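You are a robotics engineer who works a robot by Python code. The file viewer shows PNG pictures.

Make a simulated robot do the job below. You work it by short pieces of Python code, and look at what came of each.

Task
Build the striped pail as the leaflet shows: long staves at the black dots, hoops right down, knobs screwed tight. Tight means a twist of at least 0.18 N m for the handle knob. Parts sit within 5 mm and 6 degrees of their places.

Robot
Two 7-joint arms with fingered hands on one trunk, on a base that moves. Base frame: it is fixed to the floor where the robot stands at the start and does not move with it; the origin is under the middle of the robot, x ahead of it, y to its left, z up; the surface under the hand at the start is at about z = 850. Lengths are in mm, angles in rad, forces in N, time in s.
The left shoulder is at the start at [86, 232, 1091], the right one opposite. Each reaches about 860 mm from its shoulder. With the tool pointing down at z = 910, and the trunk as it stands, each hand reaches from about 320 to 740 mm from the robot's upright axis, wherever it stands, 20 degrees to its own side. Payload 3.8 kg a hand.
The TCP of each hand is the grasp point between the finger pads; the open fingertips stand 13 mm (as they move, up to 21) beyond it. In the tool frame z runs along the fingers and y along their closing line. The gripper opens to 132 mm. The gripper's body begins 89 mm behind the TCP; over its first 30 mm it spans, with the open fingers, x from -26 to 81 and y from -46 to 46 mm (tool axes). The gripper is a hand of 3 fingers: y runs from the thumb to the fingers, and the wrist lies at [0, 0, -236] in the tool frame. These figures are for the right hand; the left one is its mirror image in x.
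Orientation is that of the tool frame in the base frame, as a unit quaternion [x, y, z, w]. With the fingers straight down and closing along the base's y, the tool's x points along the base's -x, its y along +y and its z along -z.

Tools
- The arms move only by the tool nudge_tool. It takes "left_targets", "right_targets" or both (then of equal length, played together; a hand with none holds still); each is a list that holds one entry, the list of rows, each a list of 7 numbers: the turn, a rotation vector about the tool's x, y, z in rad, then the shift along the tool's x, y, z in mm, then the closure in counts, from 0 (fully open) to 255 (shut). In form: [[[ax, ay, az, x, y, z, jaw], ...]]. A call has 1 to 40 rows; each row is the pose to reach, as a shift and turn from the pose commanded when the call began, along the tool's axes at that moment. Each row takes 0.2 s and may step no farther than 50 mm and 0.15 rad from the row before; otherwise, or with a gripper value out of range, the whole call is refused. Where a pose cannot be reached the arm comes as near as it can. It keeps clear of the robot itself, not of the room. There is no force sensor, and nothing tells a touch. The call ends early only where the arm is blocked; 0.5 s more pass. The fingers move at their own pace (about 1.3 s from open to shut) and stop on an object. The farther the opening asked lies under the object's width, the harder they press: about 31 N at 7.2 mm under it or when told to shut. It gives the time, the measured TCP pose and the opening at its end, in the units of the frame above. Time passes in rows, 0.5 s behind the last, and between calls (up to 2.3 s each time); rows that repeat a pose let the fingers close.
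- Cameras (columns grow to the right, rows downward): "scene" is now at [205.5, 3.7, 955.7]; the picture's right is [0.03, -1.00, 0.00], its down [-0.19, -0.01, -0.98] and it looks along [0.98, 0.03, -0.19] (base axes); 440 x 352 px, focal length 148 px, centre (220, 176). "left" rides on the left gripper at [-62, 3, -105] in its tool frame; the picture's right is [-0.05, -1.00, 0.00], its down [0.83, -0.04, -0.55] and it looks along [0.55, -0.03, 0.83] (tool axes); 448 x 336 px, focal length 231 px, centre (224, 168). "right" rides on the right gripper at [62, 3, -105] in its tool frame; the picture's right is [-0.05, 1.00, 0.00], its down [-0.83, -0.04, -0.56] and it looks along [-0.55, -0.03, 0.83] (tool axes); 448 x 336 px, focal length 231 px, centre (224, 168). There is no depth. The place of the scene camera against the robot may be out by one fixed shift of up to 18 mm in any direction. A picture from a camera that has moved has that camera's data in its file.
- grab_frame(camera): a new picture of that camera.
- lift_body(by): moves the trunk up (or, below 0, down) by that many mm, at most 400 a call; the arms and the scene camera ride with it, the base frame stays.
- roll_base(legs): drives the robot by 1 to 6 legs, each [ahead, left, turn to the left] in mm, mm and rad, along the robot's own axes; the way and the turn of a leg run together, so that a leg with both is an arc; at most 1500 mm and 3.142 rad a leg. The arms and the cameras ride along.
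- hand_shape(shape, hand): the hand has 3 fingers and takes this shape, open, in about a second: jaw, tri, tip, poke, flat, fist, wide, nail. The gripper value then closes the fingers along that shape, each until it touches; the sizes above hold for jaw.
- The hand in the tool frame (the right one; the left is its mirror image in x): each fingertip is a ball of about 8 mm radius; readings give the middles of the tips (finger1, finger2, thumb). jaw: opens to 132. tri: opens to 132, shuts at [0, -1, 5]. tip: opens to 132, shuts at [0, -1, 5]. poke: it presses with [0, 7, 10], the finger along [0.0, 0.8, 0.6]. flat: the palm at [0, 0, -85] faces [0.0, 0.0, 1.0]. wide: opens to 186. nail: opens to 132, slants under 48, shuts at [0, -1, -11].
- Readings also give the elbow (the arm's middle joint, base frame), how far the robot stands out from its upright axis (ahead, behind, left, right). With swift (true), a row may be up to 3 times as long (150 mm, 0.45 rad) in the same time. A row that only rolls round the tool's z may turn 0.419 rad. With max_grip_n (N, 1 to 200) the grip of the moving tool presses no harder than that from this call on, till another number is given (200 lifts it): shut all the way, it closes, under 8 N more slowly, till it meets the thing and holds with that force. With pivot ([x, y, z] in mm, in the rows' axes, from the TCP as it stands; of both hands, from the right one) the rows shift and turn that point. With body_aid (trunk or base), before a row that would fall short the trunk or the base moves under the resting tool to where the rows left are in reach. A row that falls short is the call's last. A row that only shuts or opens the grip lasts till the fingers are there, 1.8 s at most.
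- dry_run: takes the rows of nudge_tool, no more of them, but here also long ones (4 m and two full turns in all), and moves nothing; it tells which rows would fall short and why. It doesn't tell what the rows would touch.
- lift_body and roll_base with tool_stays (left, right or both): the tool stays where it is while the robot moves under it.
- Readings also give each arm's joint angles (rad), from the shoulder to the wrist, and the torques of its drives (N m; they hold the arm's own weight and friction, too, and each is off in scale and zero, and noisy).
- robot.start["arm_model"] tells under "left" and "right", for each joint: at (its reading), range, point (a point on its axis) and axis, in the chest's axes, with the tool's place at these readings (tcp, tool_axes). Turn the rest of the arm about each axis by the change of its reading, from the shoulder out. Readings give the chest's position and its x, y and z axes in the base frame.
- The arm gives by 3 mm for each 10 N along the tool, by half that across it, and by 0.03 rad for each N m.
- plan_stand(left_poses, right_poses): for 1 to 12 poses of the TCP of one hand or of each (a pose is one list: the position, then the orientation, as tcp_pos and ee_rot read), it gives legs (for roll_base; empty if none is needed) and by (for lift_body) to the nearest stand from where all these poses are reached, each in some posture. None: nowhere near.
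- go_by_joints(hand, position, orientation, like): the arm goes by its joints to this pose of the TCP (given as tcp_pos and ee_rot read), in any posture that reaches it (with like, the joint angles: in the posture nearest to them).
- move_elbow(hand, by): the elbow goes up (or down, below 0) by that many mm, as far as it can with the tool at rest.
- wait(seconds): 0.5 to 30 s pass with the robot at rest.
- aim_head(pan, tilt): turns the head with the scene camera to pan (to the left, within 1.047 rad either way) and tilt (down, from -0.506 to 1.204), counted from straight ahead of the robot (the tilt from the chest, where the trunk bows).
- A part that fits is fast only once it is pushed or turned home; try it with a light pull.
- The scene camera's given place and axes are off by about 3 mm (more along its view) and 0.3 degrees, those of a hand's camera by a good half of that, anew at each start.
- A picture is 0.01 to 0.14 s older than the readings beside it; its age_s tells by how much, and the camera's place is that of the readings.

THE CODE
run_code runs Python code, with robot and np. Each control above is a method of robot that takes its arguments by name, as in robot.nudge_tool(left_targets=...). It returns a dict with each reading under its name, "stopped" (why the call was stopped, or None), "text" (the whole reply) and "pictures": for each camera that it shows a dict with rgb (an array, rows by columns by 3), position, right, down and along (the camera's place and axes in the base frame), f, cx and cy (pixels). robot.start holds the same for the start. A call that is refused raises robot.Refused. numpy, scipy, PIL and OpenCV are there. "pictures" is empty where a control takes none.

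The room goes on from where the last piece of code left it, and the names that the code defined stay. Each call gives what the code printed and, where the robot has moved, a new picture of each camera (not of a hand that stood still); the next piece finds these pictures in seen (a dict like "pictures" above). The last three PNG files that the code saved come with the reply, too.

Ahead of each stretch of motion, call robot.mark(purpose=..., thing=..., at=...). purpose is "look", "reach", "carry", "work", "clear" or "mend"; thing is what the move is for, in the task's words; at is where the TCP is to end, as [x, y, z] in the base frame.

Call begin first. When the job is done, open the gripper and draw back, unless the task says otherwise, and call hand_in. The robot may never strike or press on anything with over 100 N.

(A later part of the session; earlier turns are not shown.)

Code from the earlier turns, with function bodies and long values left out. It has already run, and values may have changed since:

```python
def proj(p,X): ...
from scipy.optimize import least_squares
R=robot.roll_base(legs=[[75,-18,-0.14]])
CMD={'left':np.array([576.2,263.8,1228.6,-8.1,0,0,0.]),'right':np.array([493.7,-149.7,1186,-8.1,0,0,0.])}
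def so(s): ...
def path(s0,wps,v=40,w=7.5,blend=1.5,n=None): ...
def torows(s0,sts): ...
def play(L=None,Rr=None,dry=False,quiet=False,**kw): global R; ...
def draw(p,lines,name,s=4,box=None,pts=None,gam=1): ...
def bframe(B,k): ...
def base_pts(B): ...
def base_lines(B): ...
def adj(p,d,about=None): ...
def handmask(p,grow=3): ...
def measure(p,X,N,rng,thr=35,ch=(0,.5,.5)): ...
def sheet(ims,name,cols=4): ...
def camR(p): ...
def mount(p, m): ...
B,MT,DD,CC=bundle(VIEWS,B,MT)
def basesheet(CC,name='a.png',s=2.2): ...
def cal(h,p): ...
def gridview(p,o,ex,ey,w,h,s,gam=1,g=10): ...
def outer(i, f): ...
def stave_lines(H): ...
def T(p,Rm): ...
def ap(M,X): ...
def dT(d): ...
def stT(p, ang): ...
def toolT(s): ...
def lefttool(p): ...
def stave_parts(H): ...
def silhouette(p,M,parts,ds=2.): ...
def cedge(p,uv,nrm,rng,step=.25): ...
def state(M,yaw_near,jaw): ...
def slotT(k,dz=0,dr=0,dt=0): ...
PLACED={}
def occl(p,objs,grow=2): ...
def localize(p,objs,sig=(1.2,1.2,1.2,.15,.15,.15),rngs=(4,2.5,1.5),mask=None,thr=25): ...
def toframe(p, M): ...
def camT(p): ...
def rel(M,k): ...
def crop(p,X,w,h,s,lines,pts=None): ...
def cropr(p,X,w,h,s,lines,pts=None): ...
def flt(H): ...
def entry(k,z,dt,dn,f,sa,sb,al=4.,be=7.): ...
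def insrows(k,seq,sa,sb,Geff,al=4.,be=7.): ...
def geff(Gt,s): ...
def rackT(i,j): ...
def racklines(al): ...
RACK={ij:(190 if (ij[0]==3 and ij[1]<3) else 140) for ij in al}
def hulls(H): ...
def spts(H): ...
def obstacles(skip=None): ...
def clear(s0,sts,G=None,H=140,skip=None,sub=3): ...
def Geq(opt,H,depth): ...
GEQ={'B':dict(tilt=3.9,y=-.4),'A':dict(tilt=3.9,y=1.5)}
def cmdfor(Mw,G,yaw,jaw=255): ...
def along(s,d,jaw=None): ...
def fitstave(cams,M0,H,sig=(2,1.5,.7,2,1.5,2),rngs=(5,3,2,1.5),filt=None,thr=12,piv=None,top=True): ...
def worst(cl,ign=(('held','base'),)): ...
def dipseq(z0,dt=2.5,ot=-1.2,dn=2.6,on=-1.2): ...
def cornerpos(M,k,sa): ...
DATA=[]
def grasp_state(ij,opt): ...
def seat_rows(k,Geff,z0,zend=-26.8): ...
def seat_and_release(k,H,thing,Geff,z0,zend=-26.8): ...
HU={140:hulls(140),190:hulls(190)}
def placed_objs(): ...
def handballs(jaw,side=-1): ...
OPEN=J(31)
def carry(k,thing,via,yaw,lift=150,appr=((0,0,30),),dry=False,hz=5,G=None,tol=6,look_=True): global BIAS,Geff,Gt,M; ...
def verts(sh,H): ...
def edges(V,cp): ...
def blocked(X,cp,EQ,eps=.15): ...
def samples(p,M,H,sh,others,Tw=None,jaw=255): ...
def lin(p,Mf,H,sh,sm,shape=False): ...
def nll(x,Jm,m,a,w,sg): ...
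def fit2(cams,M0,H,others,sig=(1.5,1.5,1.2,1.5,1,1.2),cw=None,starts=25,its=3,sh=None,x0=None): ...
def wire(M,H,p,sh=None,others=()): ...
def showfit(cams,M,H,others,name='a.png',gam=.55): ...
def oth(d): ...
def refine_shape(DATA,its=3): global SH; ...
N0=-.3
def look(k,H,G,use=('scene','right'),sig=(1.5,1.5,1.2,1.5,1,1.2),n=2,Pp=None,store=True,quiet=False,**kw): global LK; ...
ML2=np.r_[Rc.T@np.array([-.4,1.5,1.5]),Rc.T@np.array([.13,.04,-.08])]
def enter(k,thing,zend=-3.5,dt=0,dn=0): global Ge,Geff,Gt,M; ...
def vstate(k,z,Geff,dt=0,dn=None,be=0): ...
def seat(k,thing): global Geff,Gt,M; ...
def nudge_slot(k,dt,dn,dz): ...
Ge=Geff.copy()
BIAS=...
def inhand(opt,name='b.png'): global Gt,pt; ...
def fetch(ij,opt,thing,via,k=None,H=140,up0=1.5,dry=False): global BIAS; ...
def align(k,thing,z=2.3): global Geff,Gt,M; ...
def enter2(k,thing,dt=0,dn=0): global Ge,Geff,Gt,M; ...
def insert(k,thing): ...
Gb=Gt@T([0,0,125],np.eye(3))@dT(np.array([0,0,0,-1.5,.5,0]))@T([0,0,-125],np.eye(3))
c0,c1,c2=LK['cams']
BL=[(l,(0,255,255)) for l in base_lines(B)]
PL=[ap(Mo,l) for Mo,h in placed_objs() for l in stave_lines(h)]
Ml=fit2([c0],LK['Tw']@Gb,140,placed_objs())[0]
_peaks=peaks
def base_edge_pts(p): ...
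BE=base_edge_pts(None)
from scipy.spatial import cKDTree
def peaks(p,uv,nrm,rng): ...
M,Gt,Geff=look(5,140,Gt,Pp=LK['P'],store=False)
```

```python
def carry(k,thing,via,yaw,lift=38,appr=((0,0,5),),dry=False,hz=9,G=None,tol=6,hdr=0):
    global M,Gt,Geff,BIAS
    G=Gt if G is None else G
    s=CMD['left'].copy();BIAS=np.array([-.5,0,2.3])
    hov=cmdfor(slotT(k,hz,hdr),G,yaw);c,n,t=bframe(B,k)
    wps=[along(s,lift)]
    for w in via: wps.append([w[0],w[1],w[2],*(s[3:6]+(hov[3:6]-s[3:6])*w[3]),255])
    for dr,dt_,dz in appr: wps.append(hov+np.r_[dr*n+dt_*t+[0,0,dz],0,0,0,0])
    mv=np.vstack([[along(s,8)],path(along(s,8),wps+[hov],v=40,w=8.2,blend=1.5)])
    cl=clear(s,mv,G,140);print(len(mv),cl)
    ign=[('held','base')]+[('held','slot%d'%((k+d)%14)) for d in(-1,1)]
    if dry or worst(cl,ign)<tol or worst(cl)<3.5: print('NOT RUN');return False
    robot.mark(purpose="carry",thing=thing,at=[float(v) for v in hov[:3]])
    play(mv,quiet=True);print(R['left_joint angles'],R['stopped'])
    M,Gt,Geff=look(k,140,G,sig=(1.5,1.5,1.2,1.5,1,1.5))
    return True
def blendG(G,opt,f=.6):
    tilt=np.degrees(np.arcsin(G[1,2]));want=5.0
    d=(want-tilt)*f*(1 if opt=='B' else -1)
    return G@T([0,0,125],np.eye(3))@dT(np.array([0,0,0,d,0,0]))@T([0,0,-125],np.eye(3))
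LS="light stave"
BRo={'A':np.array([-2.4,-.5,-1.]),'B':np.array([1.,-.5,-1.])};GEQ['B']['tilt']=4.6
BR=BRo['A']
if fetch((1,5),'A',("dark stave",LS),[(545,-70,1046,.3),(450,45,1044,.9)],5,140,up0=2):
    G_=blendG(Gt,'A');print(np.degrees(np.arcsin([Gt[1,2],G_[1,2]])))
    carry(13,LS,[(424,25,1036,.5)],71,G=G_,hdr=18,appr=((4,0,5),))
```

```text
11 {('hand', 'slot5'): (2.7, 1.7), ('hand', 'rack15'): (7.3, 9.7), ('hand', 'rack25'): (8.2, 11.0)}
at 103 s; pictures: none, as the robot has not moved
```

```python
def fetch(ij,opt,thing,via,k=None,H=140,up0=2,dry=False,rise=44):
    global BIAS,BR
    BIAS=np.array([-.5,0,0.5]);BR=BRo[opt]
    s=CMD['left'].copy();o_=along(s,up0,OPEN);g=grasp_state(ij,opt)
    if k is not None: PLACED[k]=H
    wps=[[w[0],w[1],w[2],*(o_[3:6]+(g[3:6]-o_[3:6])*w[3]),OPEN] for w in via]
    mv=path(o_,[along(o_,rise)]+wps+[along(g,42),g],v=36,w=8.2,blend=1.4)
    cl=clear(o_,mv);print(len(mv),cl)
    if dry or worst(cl)<3.5: print('NOT RUN');return None
    robot.mark(purpose="clear",thing=thing[0],at=[float(v) for v in o_[:3]])
    play([along(s,up0*.5,222),o_],quiet=True)
    robot.mark(purpose="reach",thing=thing[1],at=[float(v) for v in g[:3]])
    r=play(np.vstack([mv,[along(g,0,j) for j in (210,222,234,246,255)]]),quiet=True)
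    print('grasp err',np.array(r['left_tcp_pos'])-g[:3],'open',r['left_opening'],'q',r['left_joint angles'],r['stopped'])
    RACK.pop(ij);inhand(opt)
    tp=r['left_fingertips']
    return abs(tp[0][1]-tp[1][1])<3 and r['left_opening']<15
if fetch((1,5),'A',("dark stave",LS),[(545,-70,1048,.3),(450,45,1046,.9)],5):
    G_=blendG(Gt,'A');print(np.degrees(np.arcsin([Gt[1,2],G_[1,2]])))
    carry(13,LS,[(424,25,1036,.5)],71,G=G_,hdr=18,appr=((4,0,5),))
```

```text
12 {('hand', 'slot5'): (5.5, 1.7), ('hand', 'rack15'): (7.7, 10.7), ('hand', 'rack25'): (8.2, 11.0)}
grasp err [-1.81  0.01 -0.17] open 12.9 q [1.95, 1.164, -1.695, 2.173, -1.25, 1.239, 1.548] None
in hand [-0.18  1.18  0.45  0.35 -0.89  2.04] [ -1.74  -6.56 131.29] tips [[-12.0, 12.3, 4.3], [11.3, 10.6, 4.0], [0.5, -9.7, 2.0]]
[4.13 4.65]
7 {('hand', 'rack14'): (13.1, 1.0), ('hand', 'rack25'): (11.1, 0.0), ('held', 'base'): (9.0, 7.0), ('hand', 'slot12'): (12.3, 6.7), ('hand', 'slot0'): (7.4, 7.0), ('held', 'slot0'): (5.1, 7.0), ('held', 'slot12'): (5.1, 7.0)}
[2.005, 0.824, -1.566, 1.906, -1.152, 1.349, 1.183] None
('left', [-0.09, 0.33, 0.33, -0.01, 0.08, 0.02], 58) 4 32
tool seen - cmd [-0.41  0.79  1.92 -0.2   0.15 -0.44] in-hand change [-0.94  0.16 -2.   -0.52  0.3   0.46]
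rel [-0.5  16.17  6.61 -0.96  0.17  0.27] each [(228, array([-0.16, 16.18])), (201, array([-0.96, 16.35])), (0, array([-0.5 , 16.17]))]
at 111 s; pictures: scene, left, b.png, a.png
```

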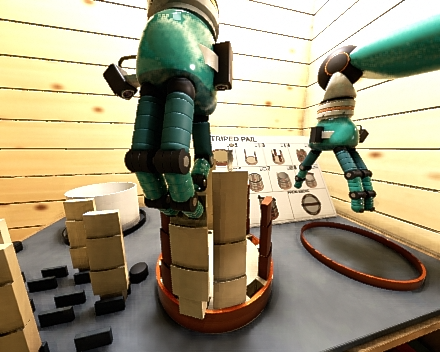

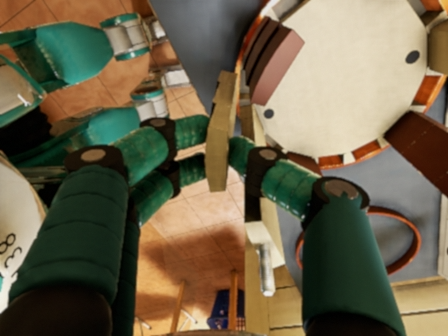

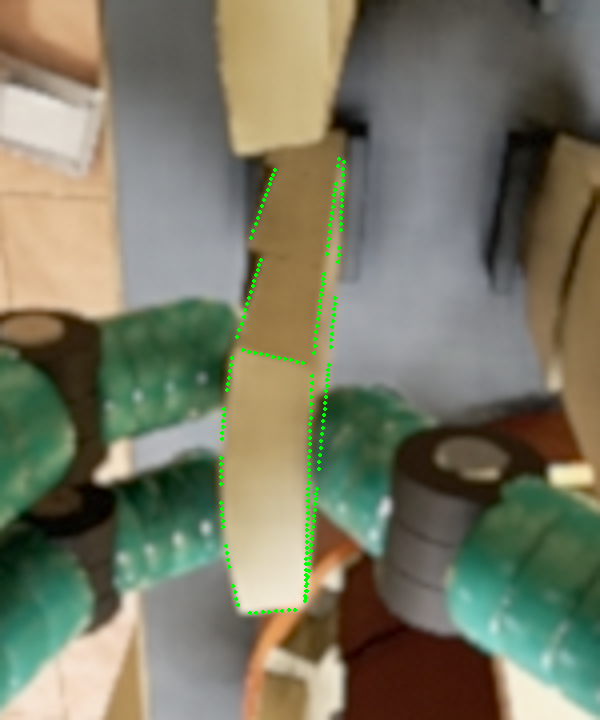

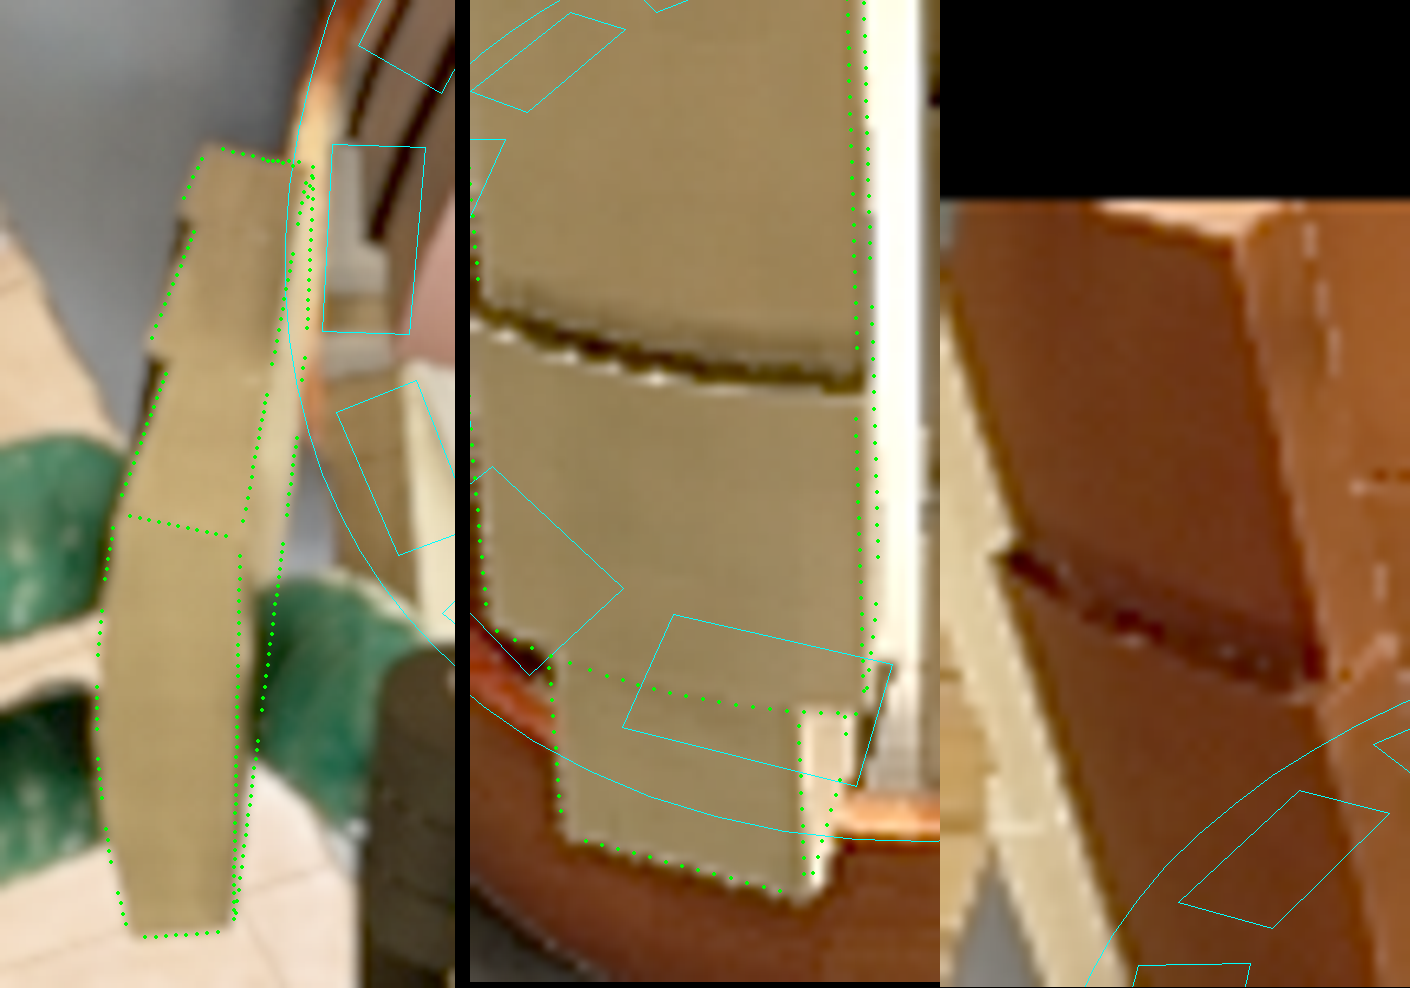

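```python
def align(k,thing,z=2.5):
    global M,Gt,Geff
    e=rel(M,k);z0=e[2]
    if e[1]>6: seq=[(e[1]*.6,max(z0-1,6)),(e[1]*.25,5.5),(N0+.3,4.2),(N0,z)]
    else: seq=[(N0,max(z0-1.5,z+2.5)),(N0,z+1.5),(N0,z)]
    pl=np.array([vstate(k,zz,Geff,0,dn) for dn,zz in seq])
    robot.mark(purpose="carry",thing=thing,at=[float(v) for v in pl[-1,:3]])
    play(pl,quiet=True)
    M,Gt,Geff=look(k,140,Gt,sig=(.5,.5,.5,.8,.4,.5))
align(13,LS)
```

```text
('left', [-0.65, 0.85, 0.76, 0.0, 0.07, -0.02], 56) 4 33
tool seen - cmd [-0.19  0.7   2.25  0.04 -0.2  -0.23] in-hand change [-0.07 -0.02  0.04  0.15 -0.22  0.05]
rel [-0.38  0.34  2.88  0.38  0.11  0.29] each [(102, array([0.65, 0.19])), (83, array([-0.4 ,  0.41])), (0, array([-0.38,  0.34]))]
at 113 s; pictures: scene, left, a.png
```

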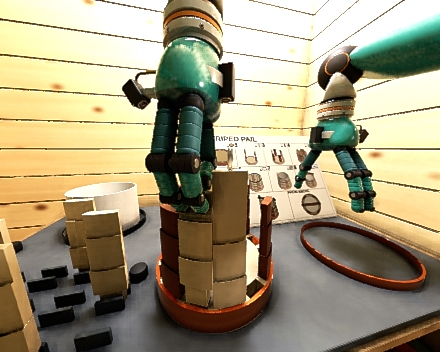

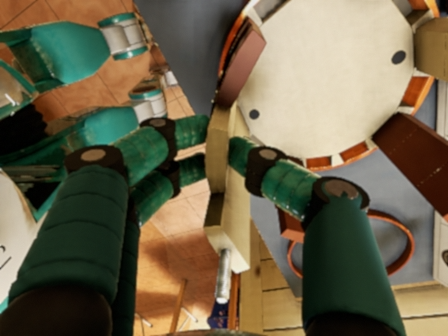

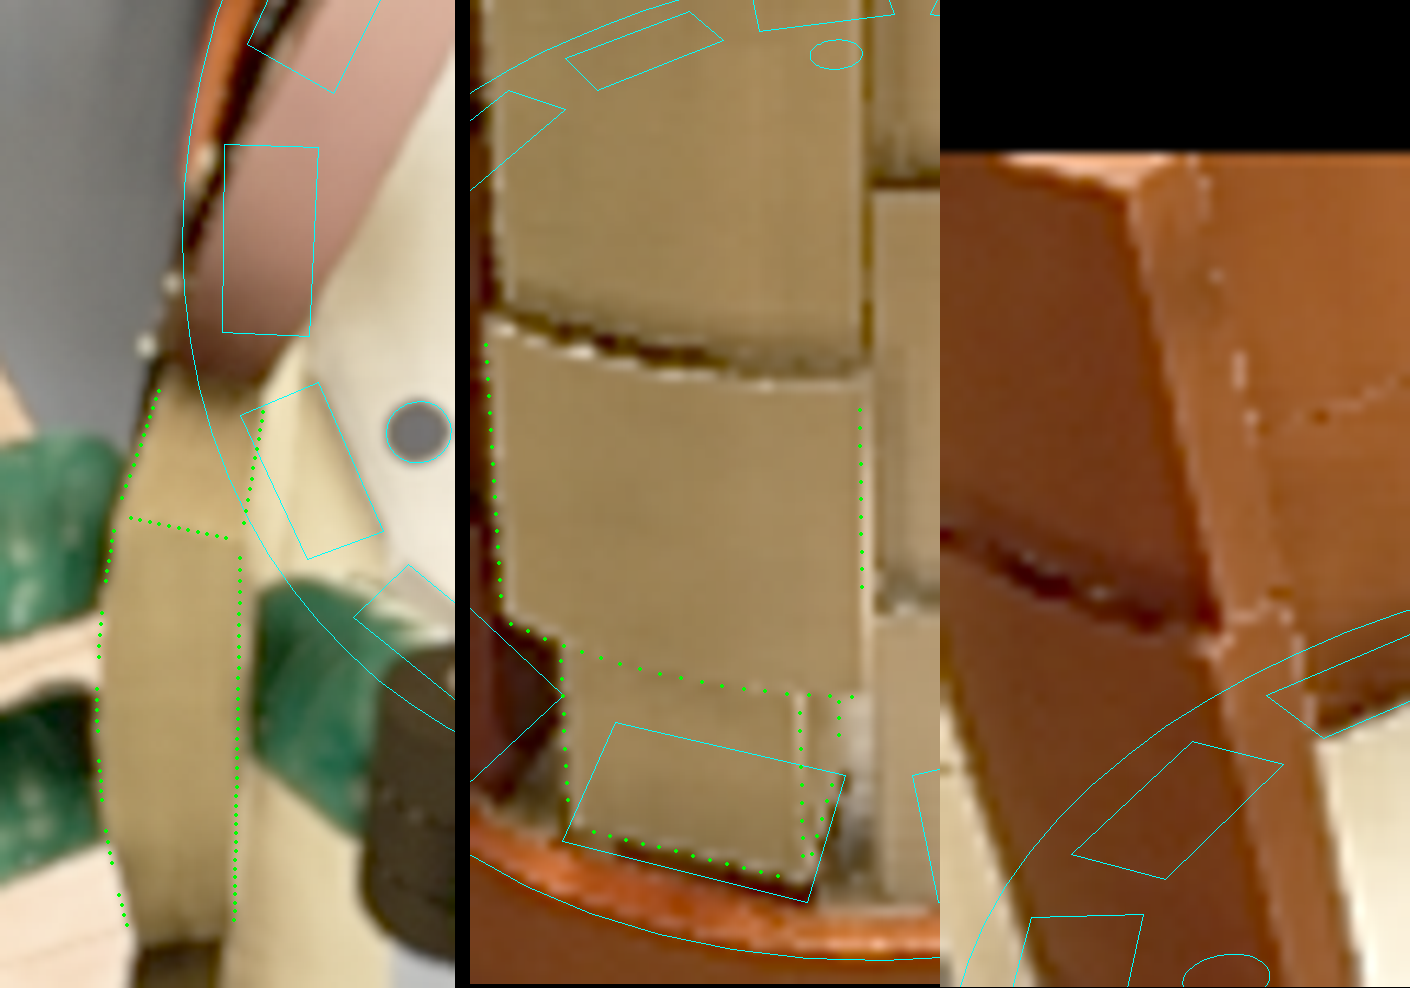

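```python
TS=(.4,.4,.3,.6,.3,.4)
def enter2(k,thing,dt=0,dn=0):
    global M,Gt,Geff,Ge
    e=rel(M,k);ct,cn=(dt-e[0])*.9,(N0+dn-e[1])*.9;Ge=Geff.copy()
    pl=[nudge_slot(k,ct,cn,min(0,1.8-e[2])),nudge_slot(k,ct,cn,-1-e[2]),nudge_slot(k,ct,cn,-4.5-e[2])]
    robot.mark(purpose="carry",thing=thing,at=[float(v) for v in pl[-1][:3]])
    t0=R['left_joint torques']
    r=play(pl,quiet=True);print('enter tau',t0[:4],'->',r['left_joint torques'][:4])
    M,Gt,Geff=look(k,140,Gt,sig=TS)
    return rel(M,k)[2]<-2.7
def seat(k,thing):
    global M,Gt,Geff
    seat_and_release(k,140,thing,Ge,-3,-26.3)
    M,Gt,Geff=look(k,140,Gt,sig=TS,quiet=True,n=1)
    return rel(M,k)[2]<-22.3
def polar(k,rad,z,f): c,n,t=bframe(B,k);return (*(c+rad*n)[:2],z,f)
if enter2(13,LS) and seat(13,LS):
    if fetch((3,4),'A',(LS,LS),[(462,5,1052,.2),(530,125,1046,.9)],13):
        carry(6,LS,[(590,110,1050,.17),polar(9,128,1090,.55),polar(8,122,1110,.75),polar(7,121,1112,.88),polar(6.2,118,1100,.98)],-109,G=blendG(Gt,'A'),hdr=18,appr=((6,0,25),(2,0,5)),dry=True)
```

```text
enter tau [21.01, 3.29, 6.64, -4.04] -> [21.3, 3.4, 6.79, -3.99]
('left', [0.3, 0.22, 0.16, 0.01, 0.05, -0.04], 56) 4 32
tool seen - cmd [-0.23  0.73  1.7   0.05 -0.19 -0.38] in-hand change [ 0.06 -0.07  0.03 -0.18 -0.12 -0.03]
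rel [ 0.29 -1.01 -5.05  0.05 -0.01  0.27] each [(94, array([ 1.05, -0.81])), (35, array([ 0.43, -1.1 ])), (0, array([ 0.29, -1.01]))]
seat: z err 1.242007961177137 tau [18.45, 2.75, 5.15, -3.66]
rel [  0.03   0.92 -24.36   0.37  -0.18  -0.24] each [(65, array([0.74, 1.07])), (18, array([0.06, 1.04])), (0, array([0.03, 0.92]))]
10 {('hand', 'slot0'): (3.8, 0.0), ('hand', 'slot12'): (7.4, 1.0), ('hand', 'slot13'): (8.4, 0.0), ('hand', 'rack34'): (8.5, 10.0)}
grasp err [-2.46 -0.02  0.93] open 14.1 q [1.852, 1.23, -1.695, 1.796, -1.223, 1.342, 1.112] None
in hand [ 0.95  1.16 -1.07  0.25 -0.36 -0.19] [ -1.74  -6.94 132.8 ] tips [[-11.8, 11.4, 2.8], [11.9, 11.3, 2.7], [0.4, -9.3, 1.2]]
30 {('hand', 'slot7'): (6.9, 29.0), ('held', 'slot7'): (5.1, 30.0), ('held', 'slot5'): (5.1, 30.0), ('held', 'base'): (9.0, 30.0), ('hand', 'slot5'): (13.5, 30.0)}
NOT RUN
at 120 s; pictures: scene, left, a.png, b.png
```

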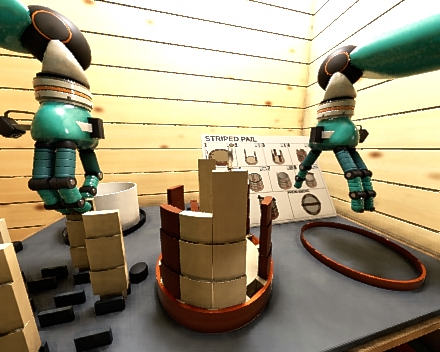

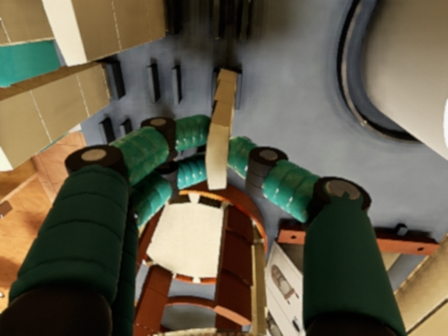

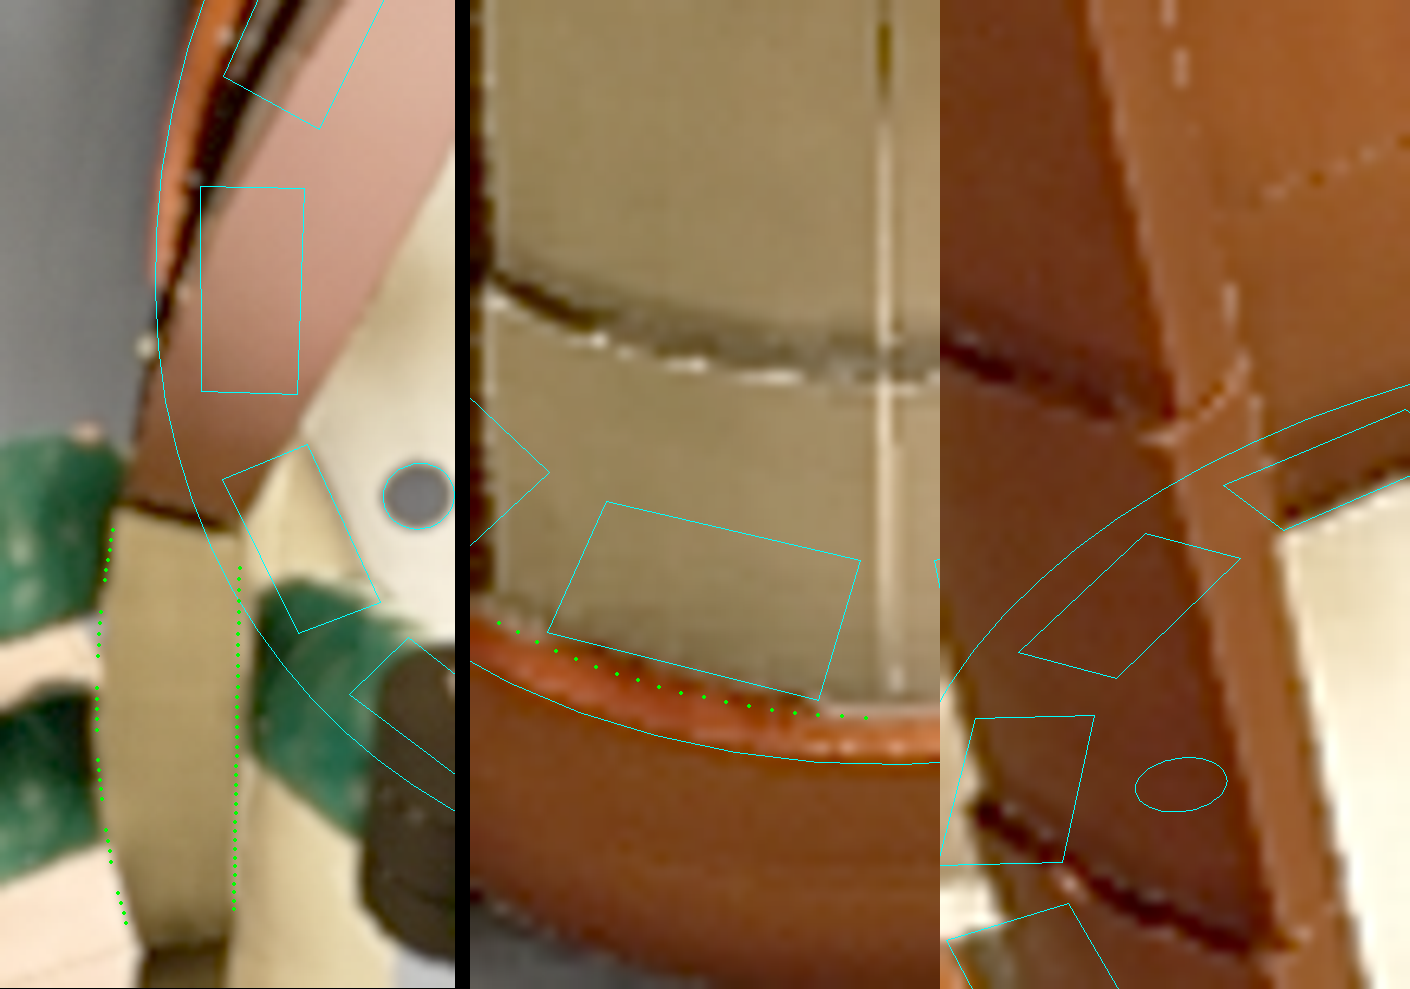

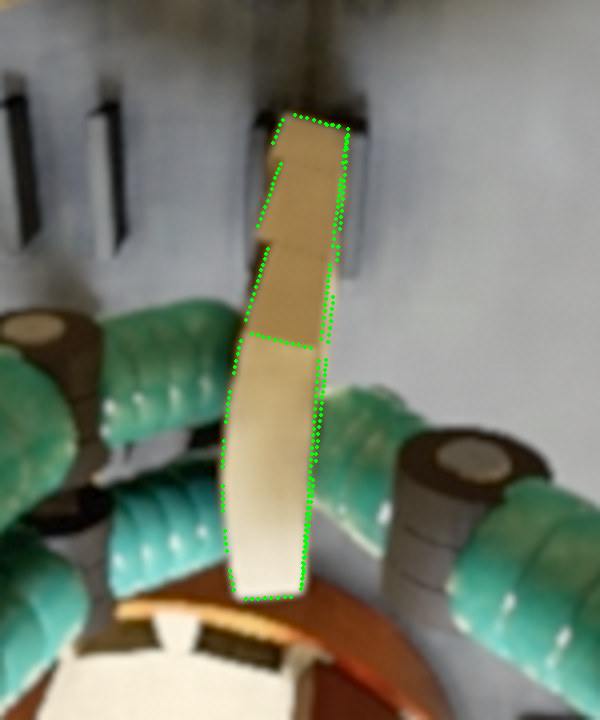

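```python
_play=play
def play(L=None,Rr=None,dry=False,quiet=False,**kw):
    if not dry:
        n=max(len(x) for x in (L,Rr) if x is not None)
        if n>6:
            a={h+'_targets':[torows(CMD[h],np.array(x)[:40])] for h,x in(('left',L),('right',Rr)) if x is not None}
            if len(a)==1:
                t=robot.dry_run(**a)['text']
                if 'every row is in reach' not in t: print(t);raise RuntimeError('reach')
    return _play(L,Rr,dry,quiet,**kw)
carry(6,LS,[(590,110,1050,.17),polar(9,128,1090,.55),polar(8,122,1110,.75),polar(7,121,1112,.88),polar(6.2,118,1100,.98)],-109,G=blendG(Gt,'A'),hdr=18,appr=((6,0,25),(2,0,5)));
```

```text
30 {('hand', 'slot7'): (6.9, 29.0), ('held', 'slot7'): (5.1, 30.0), ('held', 'slot5'): (5.1, 30.0), ('held', 'base'): (9.0, 30.0), ('hand', 'slot5'): (13.5, 30.0)}
left hand would fall short: row 25, 26, 27, 28, 29, 30 (row 25: joint 3, 7 at its end (1 is at the shoulder); short by 3.0 mm and 0.733 rad; another posture of the arm reaches the last pose; with body_aid the robot looks for a place from which the rows are in reach)
left fingertips at the last pose, as now bent (base frame): [[639.0, -112.0, 1032.0], [647.0, -90.0, 1032.0], [623.0, -94.0, 1032.0]]
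Traceback (most recent call last):
  File "code76", line 12, in <module>
    carry(6,LS,[(590,110,1050,.17),polar(9,128,1090,.55),polar(8,122,1110,.75),polar(7,121,1112,.88),polar(6.2,118,1100,.98)],-109,G=blendG(Gt,'A'),hdr=18,appr=((6,0,25),(2,0,5)));
    ~~~~~^^^^^^^^^^^^^^^^^^^^^^^^^^^^^^^^^^^^^^^^^^^^^^^^^^^^^^^^^^^^^^^^^^^^^^^^^^^^^^^^^^^^^^^^^^^^^^^^^^^^^^^^^^^^^^^^^^^^^^^^^^^^^^^^^^^^^^^^^^^^^^^^^^^^^^^^^^^^^^^^^^^^^^^^^^
  File "code72", line 15, in carry
    play(mv,quiet=True);print(R['left_joint angles'],R['stopped'])
    ~~~~^^^^^^^^^^^^^^^
  File "code76", line 10, in play
    if 'every row is in reach' not in t: print(t);raise RuntimeError('reach')
                                                  ^^^^^^^^^^^^^^^^^^^^^^^^^^^
RuntimeError: reach
at 120 s; pictures: scene
```

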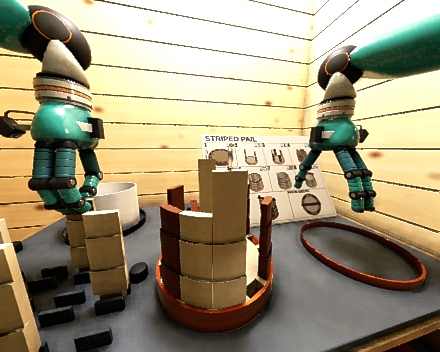

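```python
def torows(s0,sts):
    R0_=so(s0);rows=[];prev=np.zeros(3)
    for s in sts:
        rv=(R0_.inv()*so(s)).as_rotvec();n=np.linalg.norm(rv)
        if n>1:
            alt=rv*(1-2*np.pi/n)
            if np.linalg.norm(alt-prev)<np.linalg.norm(rv-prev): rv=alt
        prev=rv;d=R0_.inv().apply(s[:3]-s0[:3])
        rows.append([float(x) for x in (*rv,*d,np.clip(s[6],0,255))])
    return rows
carry(6,LS,[(590,110,1050,.17),polar(9,128,1090,.55),polar(8,122,1110,.75),polar(7,121,1112,.88),polar(6.2,118,1100,.98)],-109,G=blendG(Gt,'A'),hdr=18,appr=((6,0,25),(2,0,5)));
```

```text
30 {('hand', 'slot7'): (6.9, 29.0), ('held', 'slot7'): (5.1, 30.0), ('held', 'slot5'): (5.1, 30.0), ('held', 'base'): (9.0, 30.0), ('hand', 'slot5'): (13.5, 30.0)}
[1.843, 0.471, -1.372, 1.04, -1.449, 1.529, -2.375] None
('left', [-1.3, 1.69, -0.25, 0.09, 0.03, -0.1], 44) 4 32
tool seen - cmd [ 0.14 -0.37  3.21  0.14  0.21  0.85] in-hand change [-0.23 -0.3  -1.48 -1.31  0.26 -0.61]
rel [-0.19 17.58  8.47 -0.45  0.06 -0.48] each [(222, array([-0.22, 17.71])), (0, array([-0.19, 17.58])), (179, array([-0.56, 17.69]))]
at 126 s; pictures: scene, left, a.png
```

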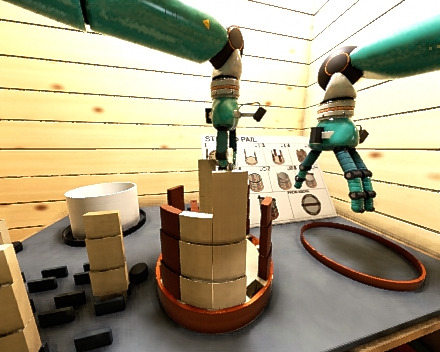

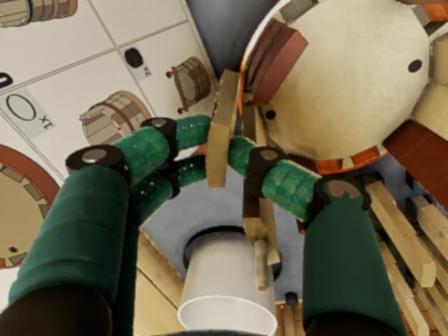

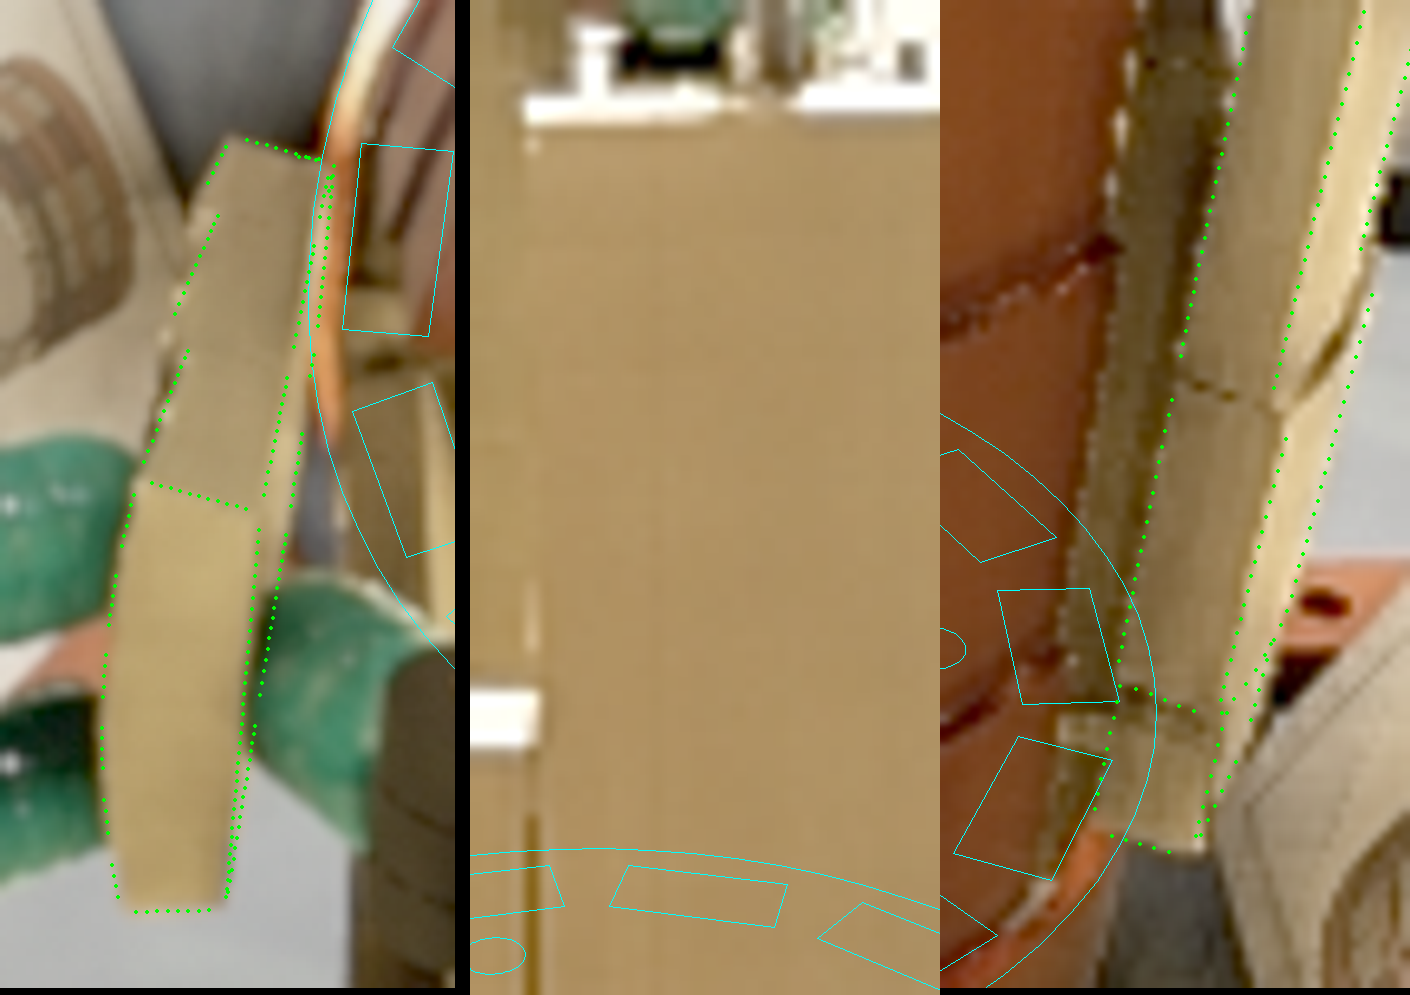

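```python
if insert(6,LS):
    fetch((1,4),'B',(LS,LS),[(590,-92,1052,.1),(520,-20,1052,.5),(436,112,1046,.95)],6,rise=48)
```

```text
('left', [-0.13, 1.62, 0.3, 0.13, -0.04, -0.05], 45) 4 33
tool seen - cmd [-0.45 -0.76  3.61 -0.33  0.18  0.31] in-hand change [-0.4   0.1   0.11  0.35 -0.3   0.27]
rel [ 0.8  -1.12  2.98 -0.19 -0.28 -0.2 ] each [(101, array([ 1.59, -1.26])), (0, array([ 0.8 , -1.12])), (49, array([ 0.95, -1.04]))]
enter tau [24.8, 4.72, 6.43, -2.91] -> [25.2, 4.73, 6.53, -3.16]
('left', [-0.8, 1.09, 0.18, 0.1, 0.02, -0.11], 43) 4 33
tool seen - cmd [-0.48 -0.78  3.32 -0.32  0.22  0.32] in-hand change [ 0.05 -0.07  0.04  0.11 -0.07  0.09]
rel [ 0.38 -0.23 -4.74 -0.08 -0.38 -0.1 ] each [(94, array([ 1.15, -0.02])), (0, array([ 0.38, -0.23])), (32, array([ 0.21, -0.2 ]))]
seat: z err 5.086451654234679 tau [19.83, 3.4, 4.27, -2.41]
rel [  1.13  -0.24 -23.18   0.18  -0.38   0.1 ] each [(67, array([ 1.56, -0.19])), (0, array([ 1.13, -0.24])), (51, array([ 0.84, -0.57]))]
13 {('hand', 'slot7'): (-1.1, 3.0), ('hand', 'slot5'): (5.9, 1.3), ('hand', 'slot6'): (7.1, 1.3), ('hand', 'rack14'): (7.7, 13.0)}
NOT RUN
at 130 s; pictures: scene, left, a.png
```

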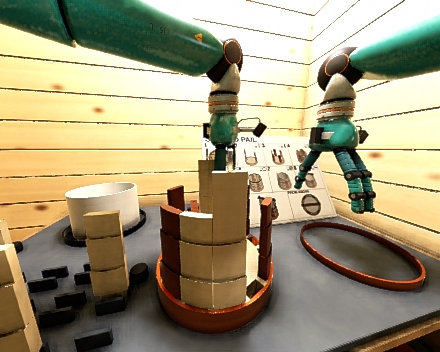

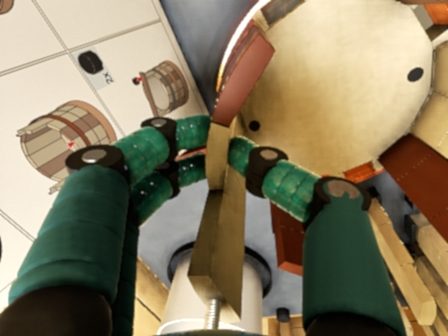

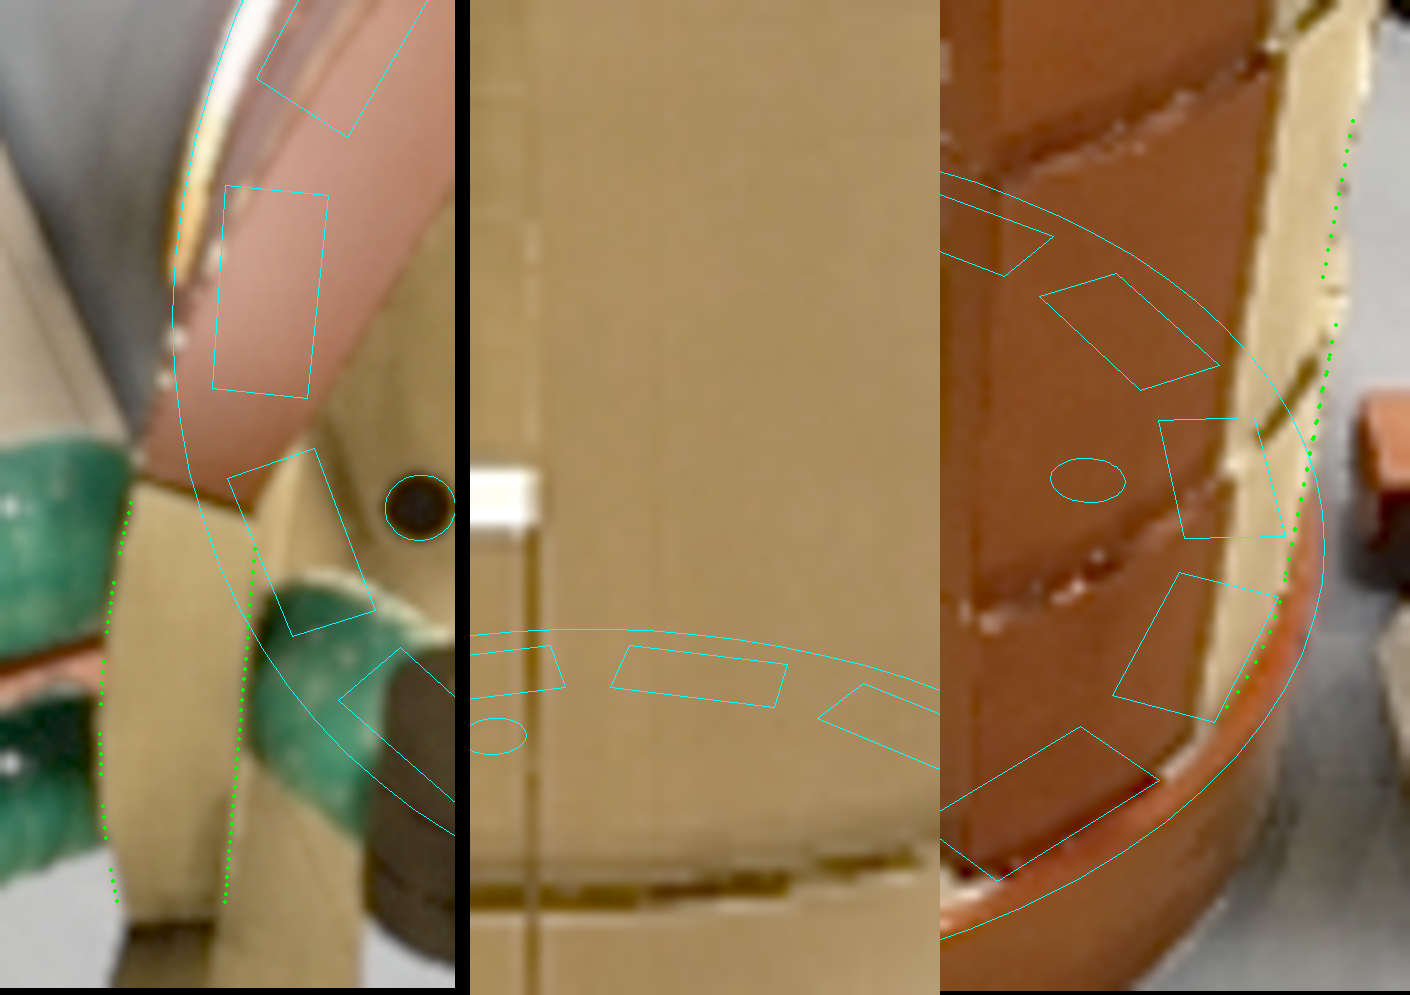

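```python
if fetch((1,4),'B',(LS,LS),[(592,-104,1052,.05),(535,-70,1054,.3),(436,112,1046,.95)],6,rise=44,up0=3):
    carry(1,LS,[(418,70,1036,.05),polar(13,126,1050,.1),polar(14,134,1052,.4),polar(14.8,122,1046,.9)],-58,G=blendG(Gt,'B'),hdr=18,appr=((4,0,5),),dry=True)
```

```text
14 {('hand', 'slot7'): (4.4, 0.0), ('hand', 'slot5'): (6.4, 1.3), ('hand', 'slot6'): (7.3, 1.3), ('hand', 'rack14'): (7.7, 14.0)}
grasp err [-1.47 -0.19 -0.22] open 13.0 q [1.667, 1.375, -1.377, 2.409, -1.489, 1.403, -1.497] None
in hand [-1.69  0.25  0.93  0.91 -0.75  1.89] [ -0.09 -12.76 130.45] tips [[-12.6, 12.4, 3.6], [12.4, 11.1, 4.1], [-0.2, -9.6, 2.1]]
12 {('hand', 'slot0'): (-9.2, 10.7), ('held', 'slot0'): (5.1, 12.0), ('held', 'slot2'): (5.1, 12.0), ('held', 'base'): (9.0, 12.0), ('hand', 'slot2'): (13.4, 12.0)}
NOT RUN
at 136 s; pictures: scene, left, b.png
```

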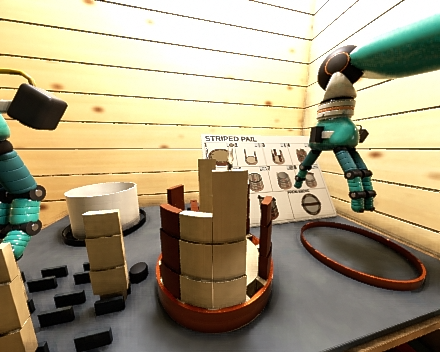

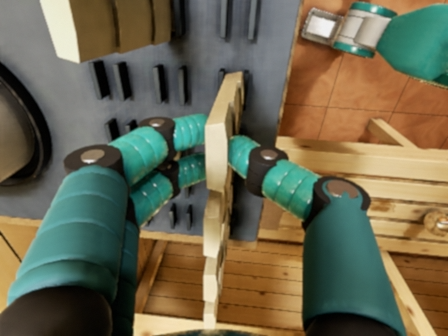

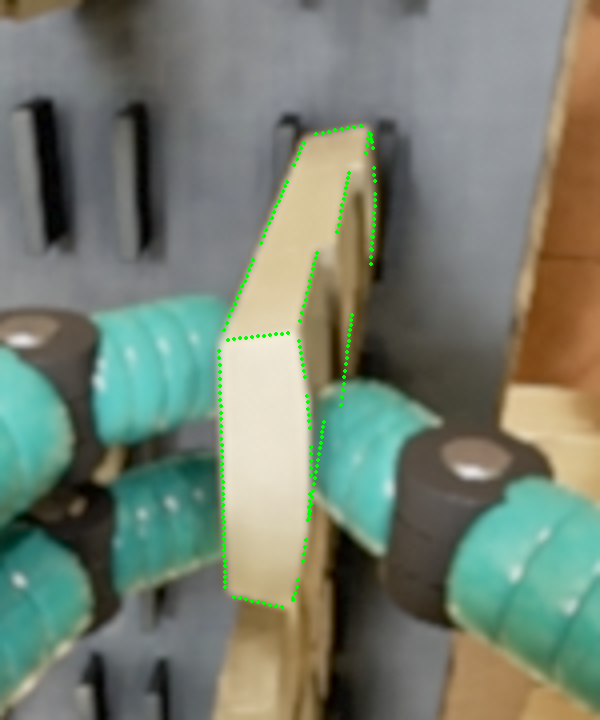

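```python
def localize(p,objs,sig=(1.2,1.2,1.2,.15,.15,.15),rngs=(4,2.5,1.5),mask=None,thr=25):
    X,N,K=base_pts(B);filled=np.isin(K,list(PLACED));rad=np.linalg.norm(X[:,:2]-[B['cx'],B['cy']],axis=1)
    inner=(K<14)&(np.arange(len(K))%11<5)
    k=~filled|inner;X,N,K,filled=X[k],N[k],K[k],filled[k];X=X-N*.2*filled[:,None];d=np.zeros(6)
    vis=np.ones(len(X),bool);cp=np.array(p['position'])
    for Mo,h in objs:
        Mi=np.linalg.inv(Mo);Xl=ap(Mi,X+[0,0,.3]);own=filled&(np.abs(Xl[:,0])<15)&(np.abs(Xl[:,1]+7)<2)&(np.abs(Xl[:,2]-24)<3)
        bl=blocked(Xl,ap(Mi,cp),HU[h],-2.5)&~(filled&(np.linalg.norm(Xl[:,:2],axis=1)<45))
        bl|=filled&~own&blocked(Xl,ap(Mi,cp),HU[h],0.)
        bl|=own&(ap(Mi,cp)[1]>-25)
        vis&=~bl
    wt=np.where(filled,.6,1.)
    for rng in rngs:
        q=adj(p,d);e,nn,ok=measure(q,X,N,rng,thr*.7);ok&=vis
        def f(d):
            r_=((proj(adj(p,d),X[ok])-e[ok])*nn[ok]).sum(1)/.6
            return np.r_[wt[ok]*np.sign(r_)*np.sqrt(2*np.log1p(r_**2/2)),d/sig]
        d=least_squares(f,d).x
    return adj(p,d),d,e[ok]
# compare old and new location on a stored view
d_=DATA[-3];sv=dict(PLACED);PLACED=dict(d_['placed'])
q,d,e=localize(mount(cal('left',d_['P']['left']),ML2),[(d_['M'],140)]+placed_objs());print(d_['k'],d,len(e),ap(np.linalg.inv(camT(q))@camT(d_['cams'][0]),ap(np.linalg.inv(camT(q)),d_['M'][:3,3]))-ap(np.linalg.inv(camT(q)),d_['M'][:3,3]))
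draw(q,[(l,(0,255,255)) for l in base_lines(B)],'b.png',5,(190,0,448,190),pts=e,gam=.7);PLACED=sv
def carry(k,thing,via,yaw,lift=38,appr=((0,0,5),),dry=False,hz=9,G=None,tol=6,hdr=0,hdt=0):
    global M,Gt,Geff,BIAS
    G=Gt if G is None else G
    s=CMD['left'].copy();BIAS=np.array([-.3,0,2.0])
    hov=cmdfor(slotT(k,hz,hdr,hdt),G,yaw);c,n,t=bframe(B,k)
    wps=[along(s,lift)]
    for w in via: wps.append([w[0],w[1],w[2],*(s[3:6]+(hov[3:6]-s[3:6])*w[3]),255])
    for dr,dt_,dz in appr: wps.append(hov+np.r_[dr*n+dt_*t+[0,0,dz],0,0,0,0])
    mv=np.vstack([[along(s,8)],path(along(s,8),wps+[hov],v=40,w=8.2,blend=1.5)])
    cl=clear(s,mv,G,140);print(len(mv),cl)
    ign=[('held','base')]+[('held','slot%d'%((k+d)%14)) for d in(-1,1)]
    if dry or worst(cl,ign)<tol or worst(cl)<3.5: print('NOT RUN');return False
    robot.mark(purpose="carry",thing=thing,at=[float(v) for v in hov[:3]])
    play(mv,quiet=True);print(R['left_joint angles'],R['stopped'])
    M,Gt,Geff=look(k,140,G,sig=(1.5,1.5,1.2,1.5,1,1.5))
    return True
carry(3,LS,[(428,72,1038,.1),(484,46,1044,.45),(526,34,1046,.8),(532,-20,1046,.95),(540,-110,1042,1)],-6,G=blendG(Gt,'B'),hdr=2,hdt=8,appr=((-4,4,5),));
```

```text
6 [-0.06  1.6   0.43  0.14 -0.03 -0.04] 71 [ 0.04 -0.09  0.1 ]
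17 {('held', 'slot12'): (8.5, 7.3), ('held', 'rack25'): (5.3, 8.0), ('held', 'slot9'): (12.8, 11.7), ('held', 'slot2'): (7.0, 15.7), ('held', 'base'): (9.0, 17.0), ('hand', 'slot2'): (13.1, 17.0)}
NOT RUN
at 136 s; pictures: b.png
```

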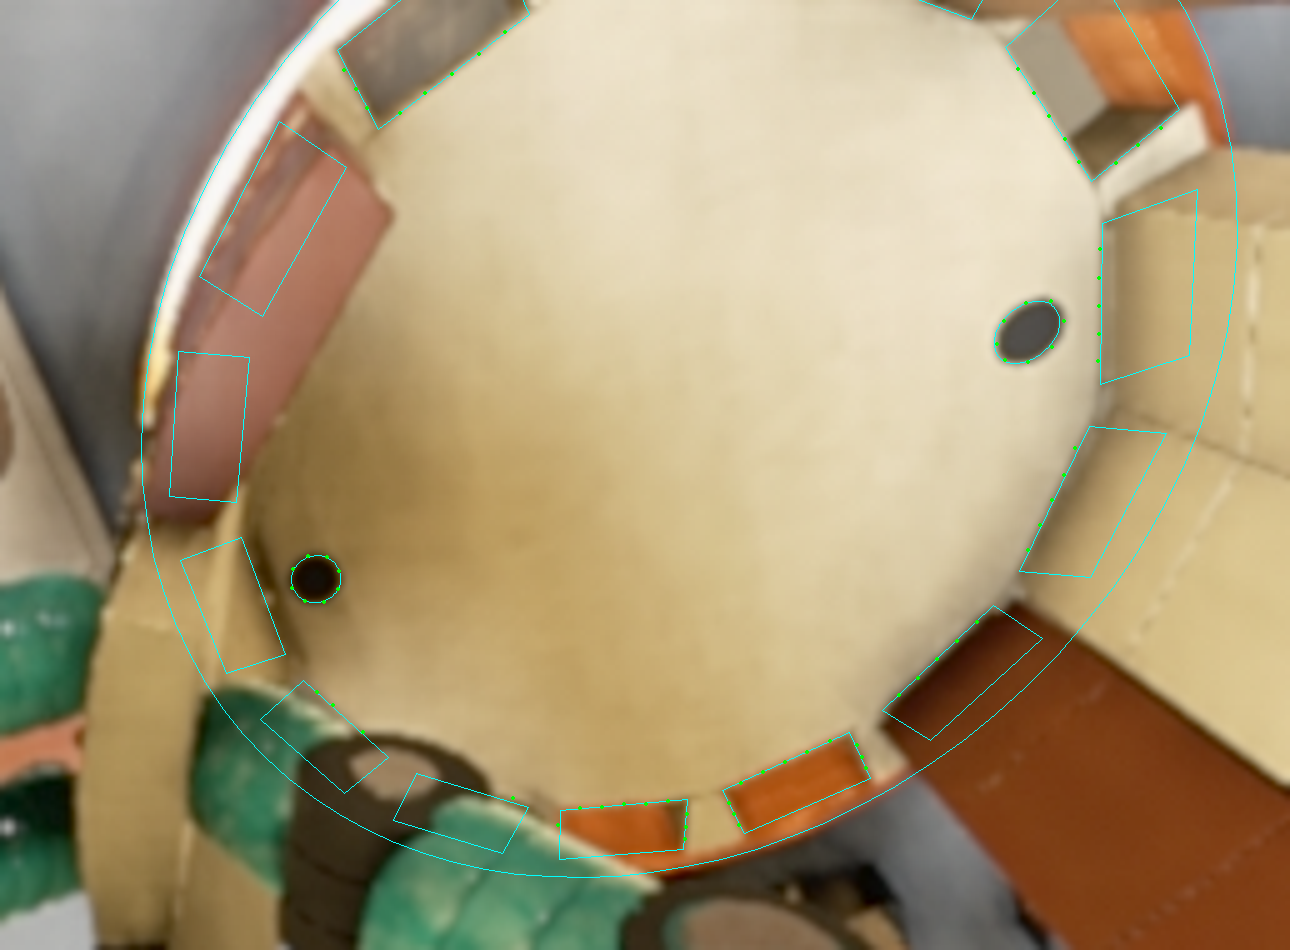

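```python
carry(3,LS,[(490,147,1036,.05),(545,135,1040,.25),(544,70,1046,.55),(531,15,1046,.75),(538,-100,1042,1)],-6,G=blendG(Gt,'B'),hdr=2,hdt=8,appr=((-4,5,5),));
```

```text
16 {('held', 'slot9'): (8.8, 10.7), ('held', 'slot2'): (6.6, 14.7), ('held', 'base'): (9.0, 16.0), ('hand', 'slot2'): (13.1, 16.0)}
[1.96, 0.346, -1.454, 1.18, -1.319, 1.578, -0.351] None
('left', [-0.6, -0.06, -0.08, 0.0, 0.01, 0.03], 53) 10 20
tool seen - cmd [-0.64 -1.05  3.34 -0.08  0.59 -0.16] in-hand change [ 0.1   0.2  -0.22  0.59 -0.34 -0.18]
rel [-8.28  4.98 10.15  0.77  0.25 -0.28] each [(211, array([-8.6 ,  5.11])), (21, array([-7.8 ,  6.76])), (226, array([-8.25,  4.8 ]))]
at 139 s; pictures: scene, left, a.png
```

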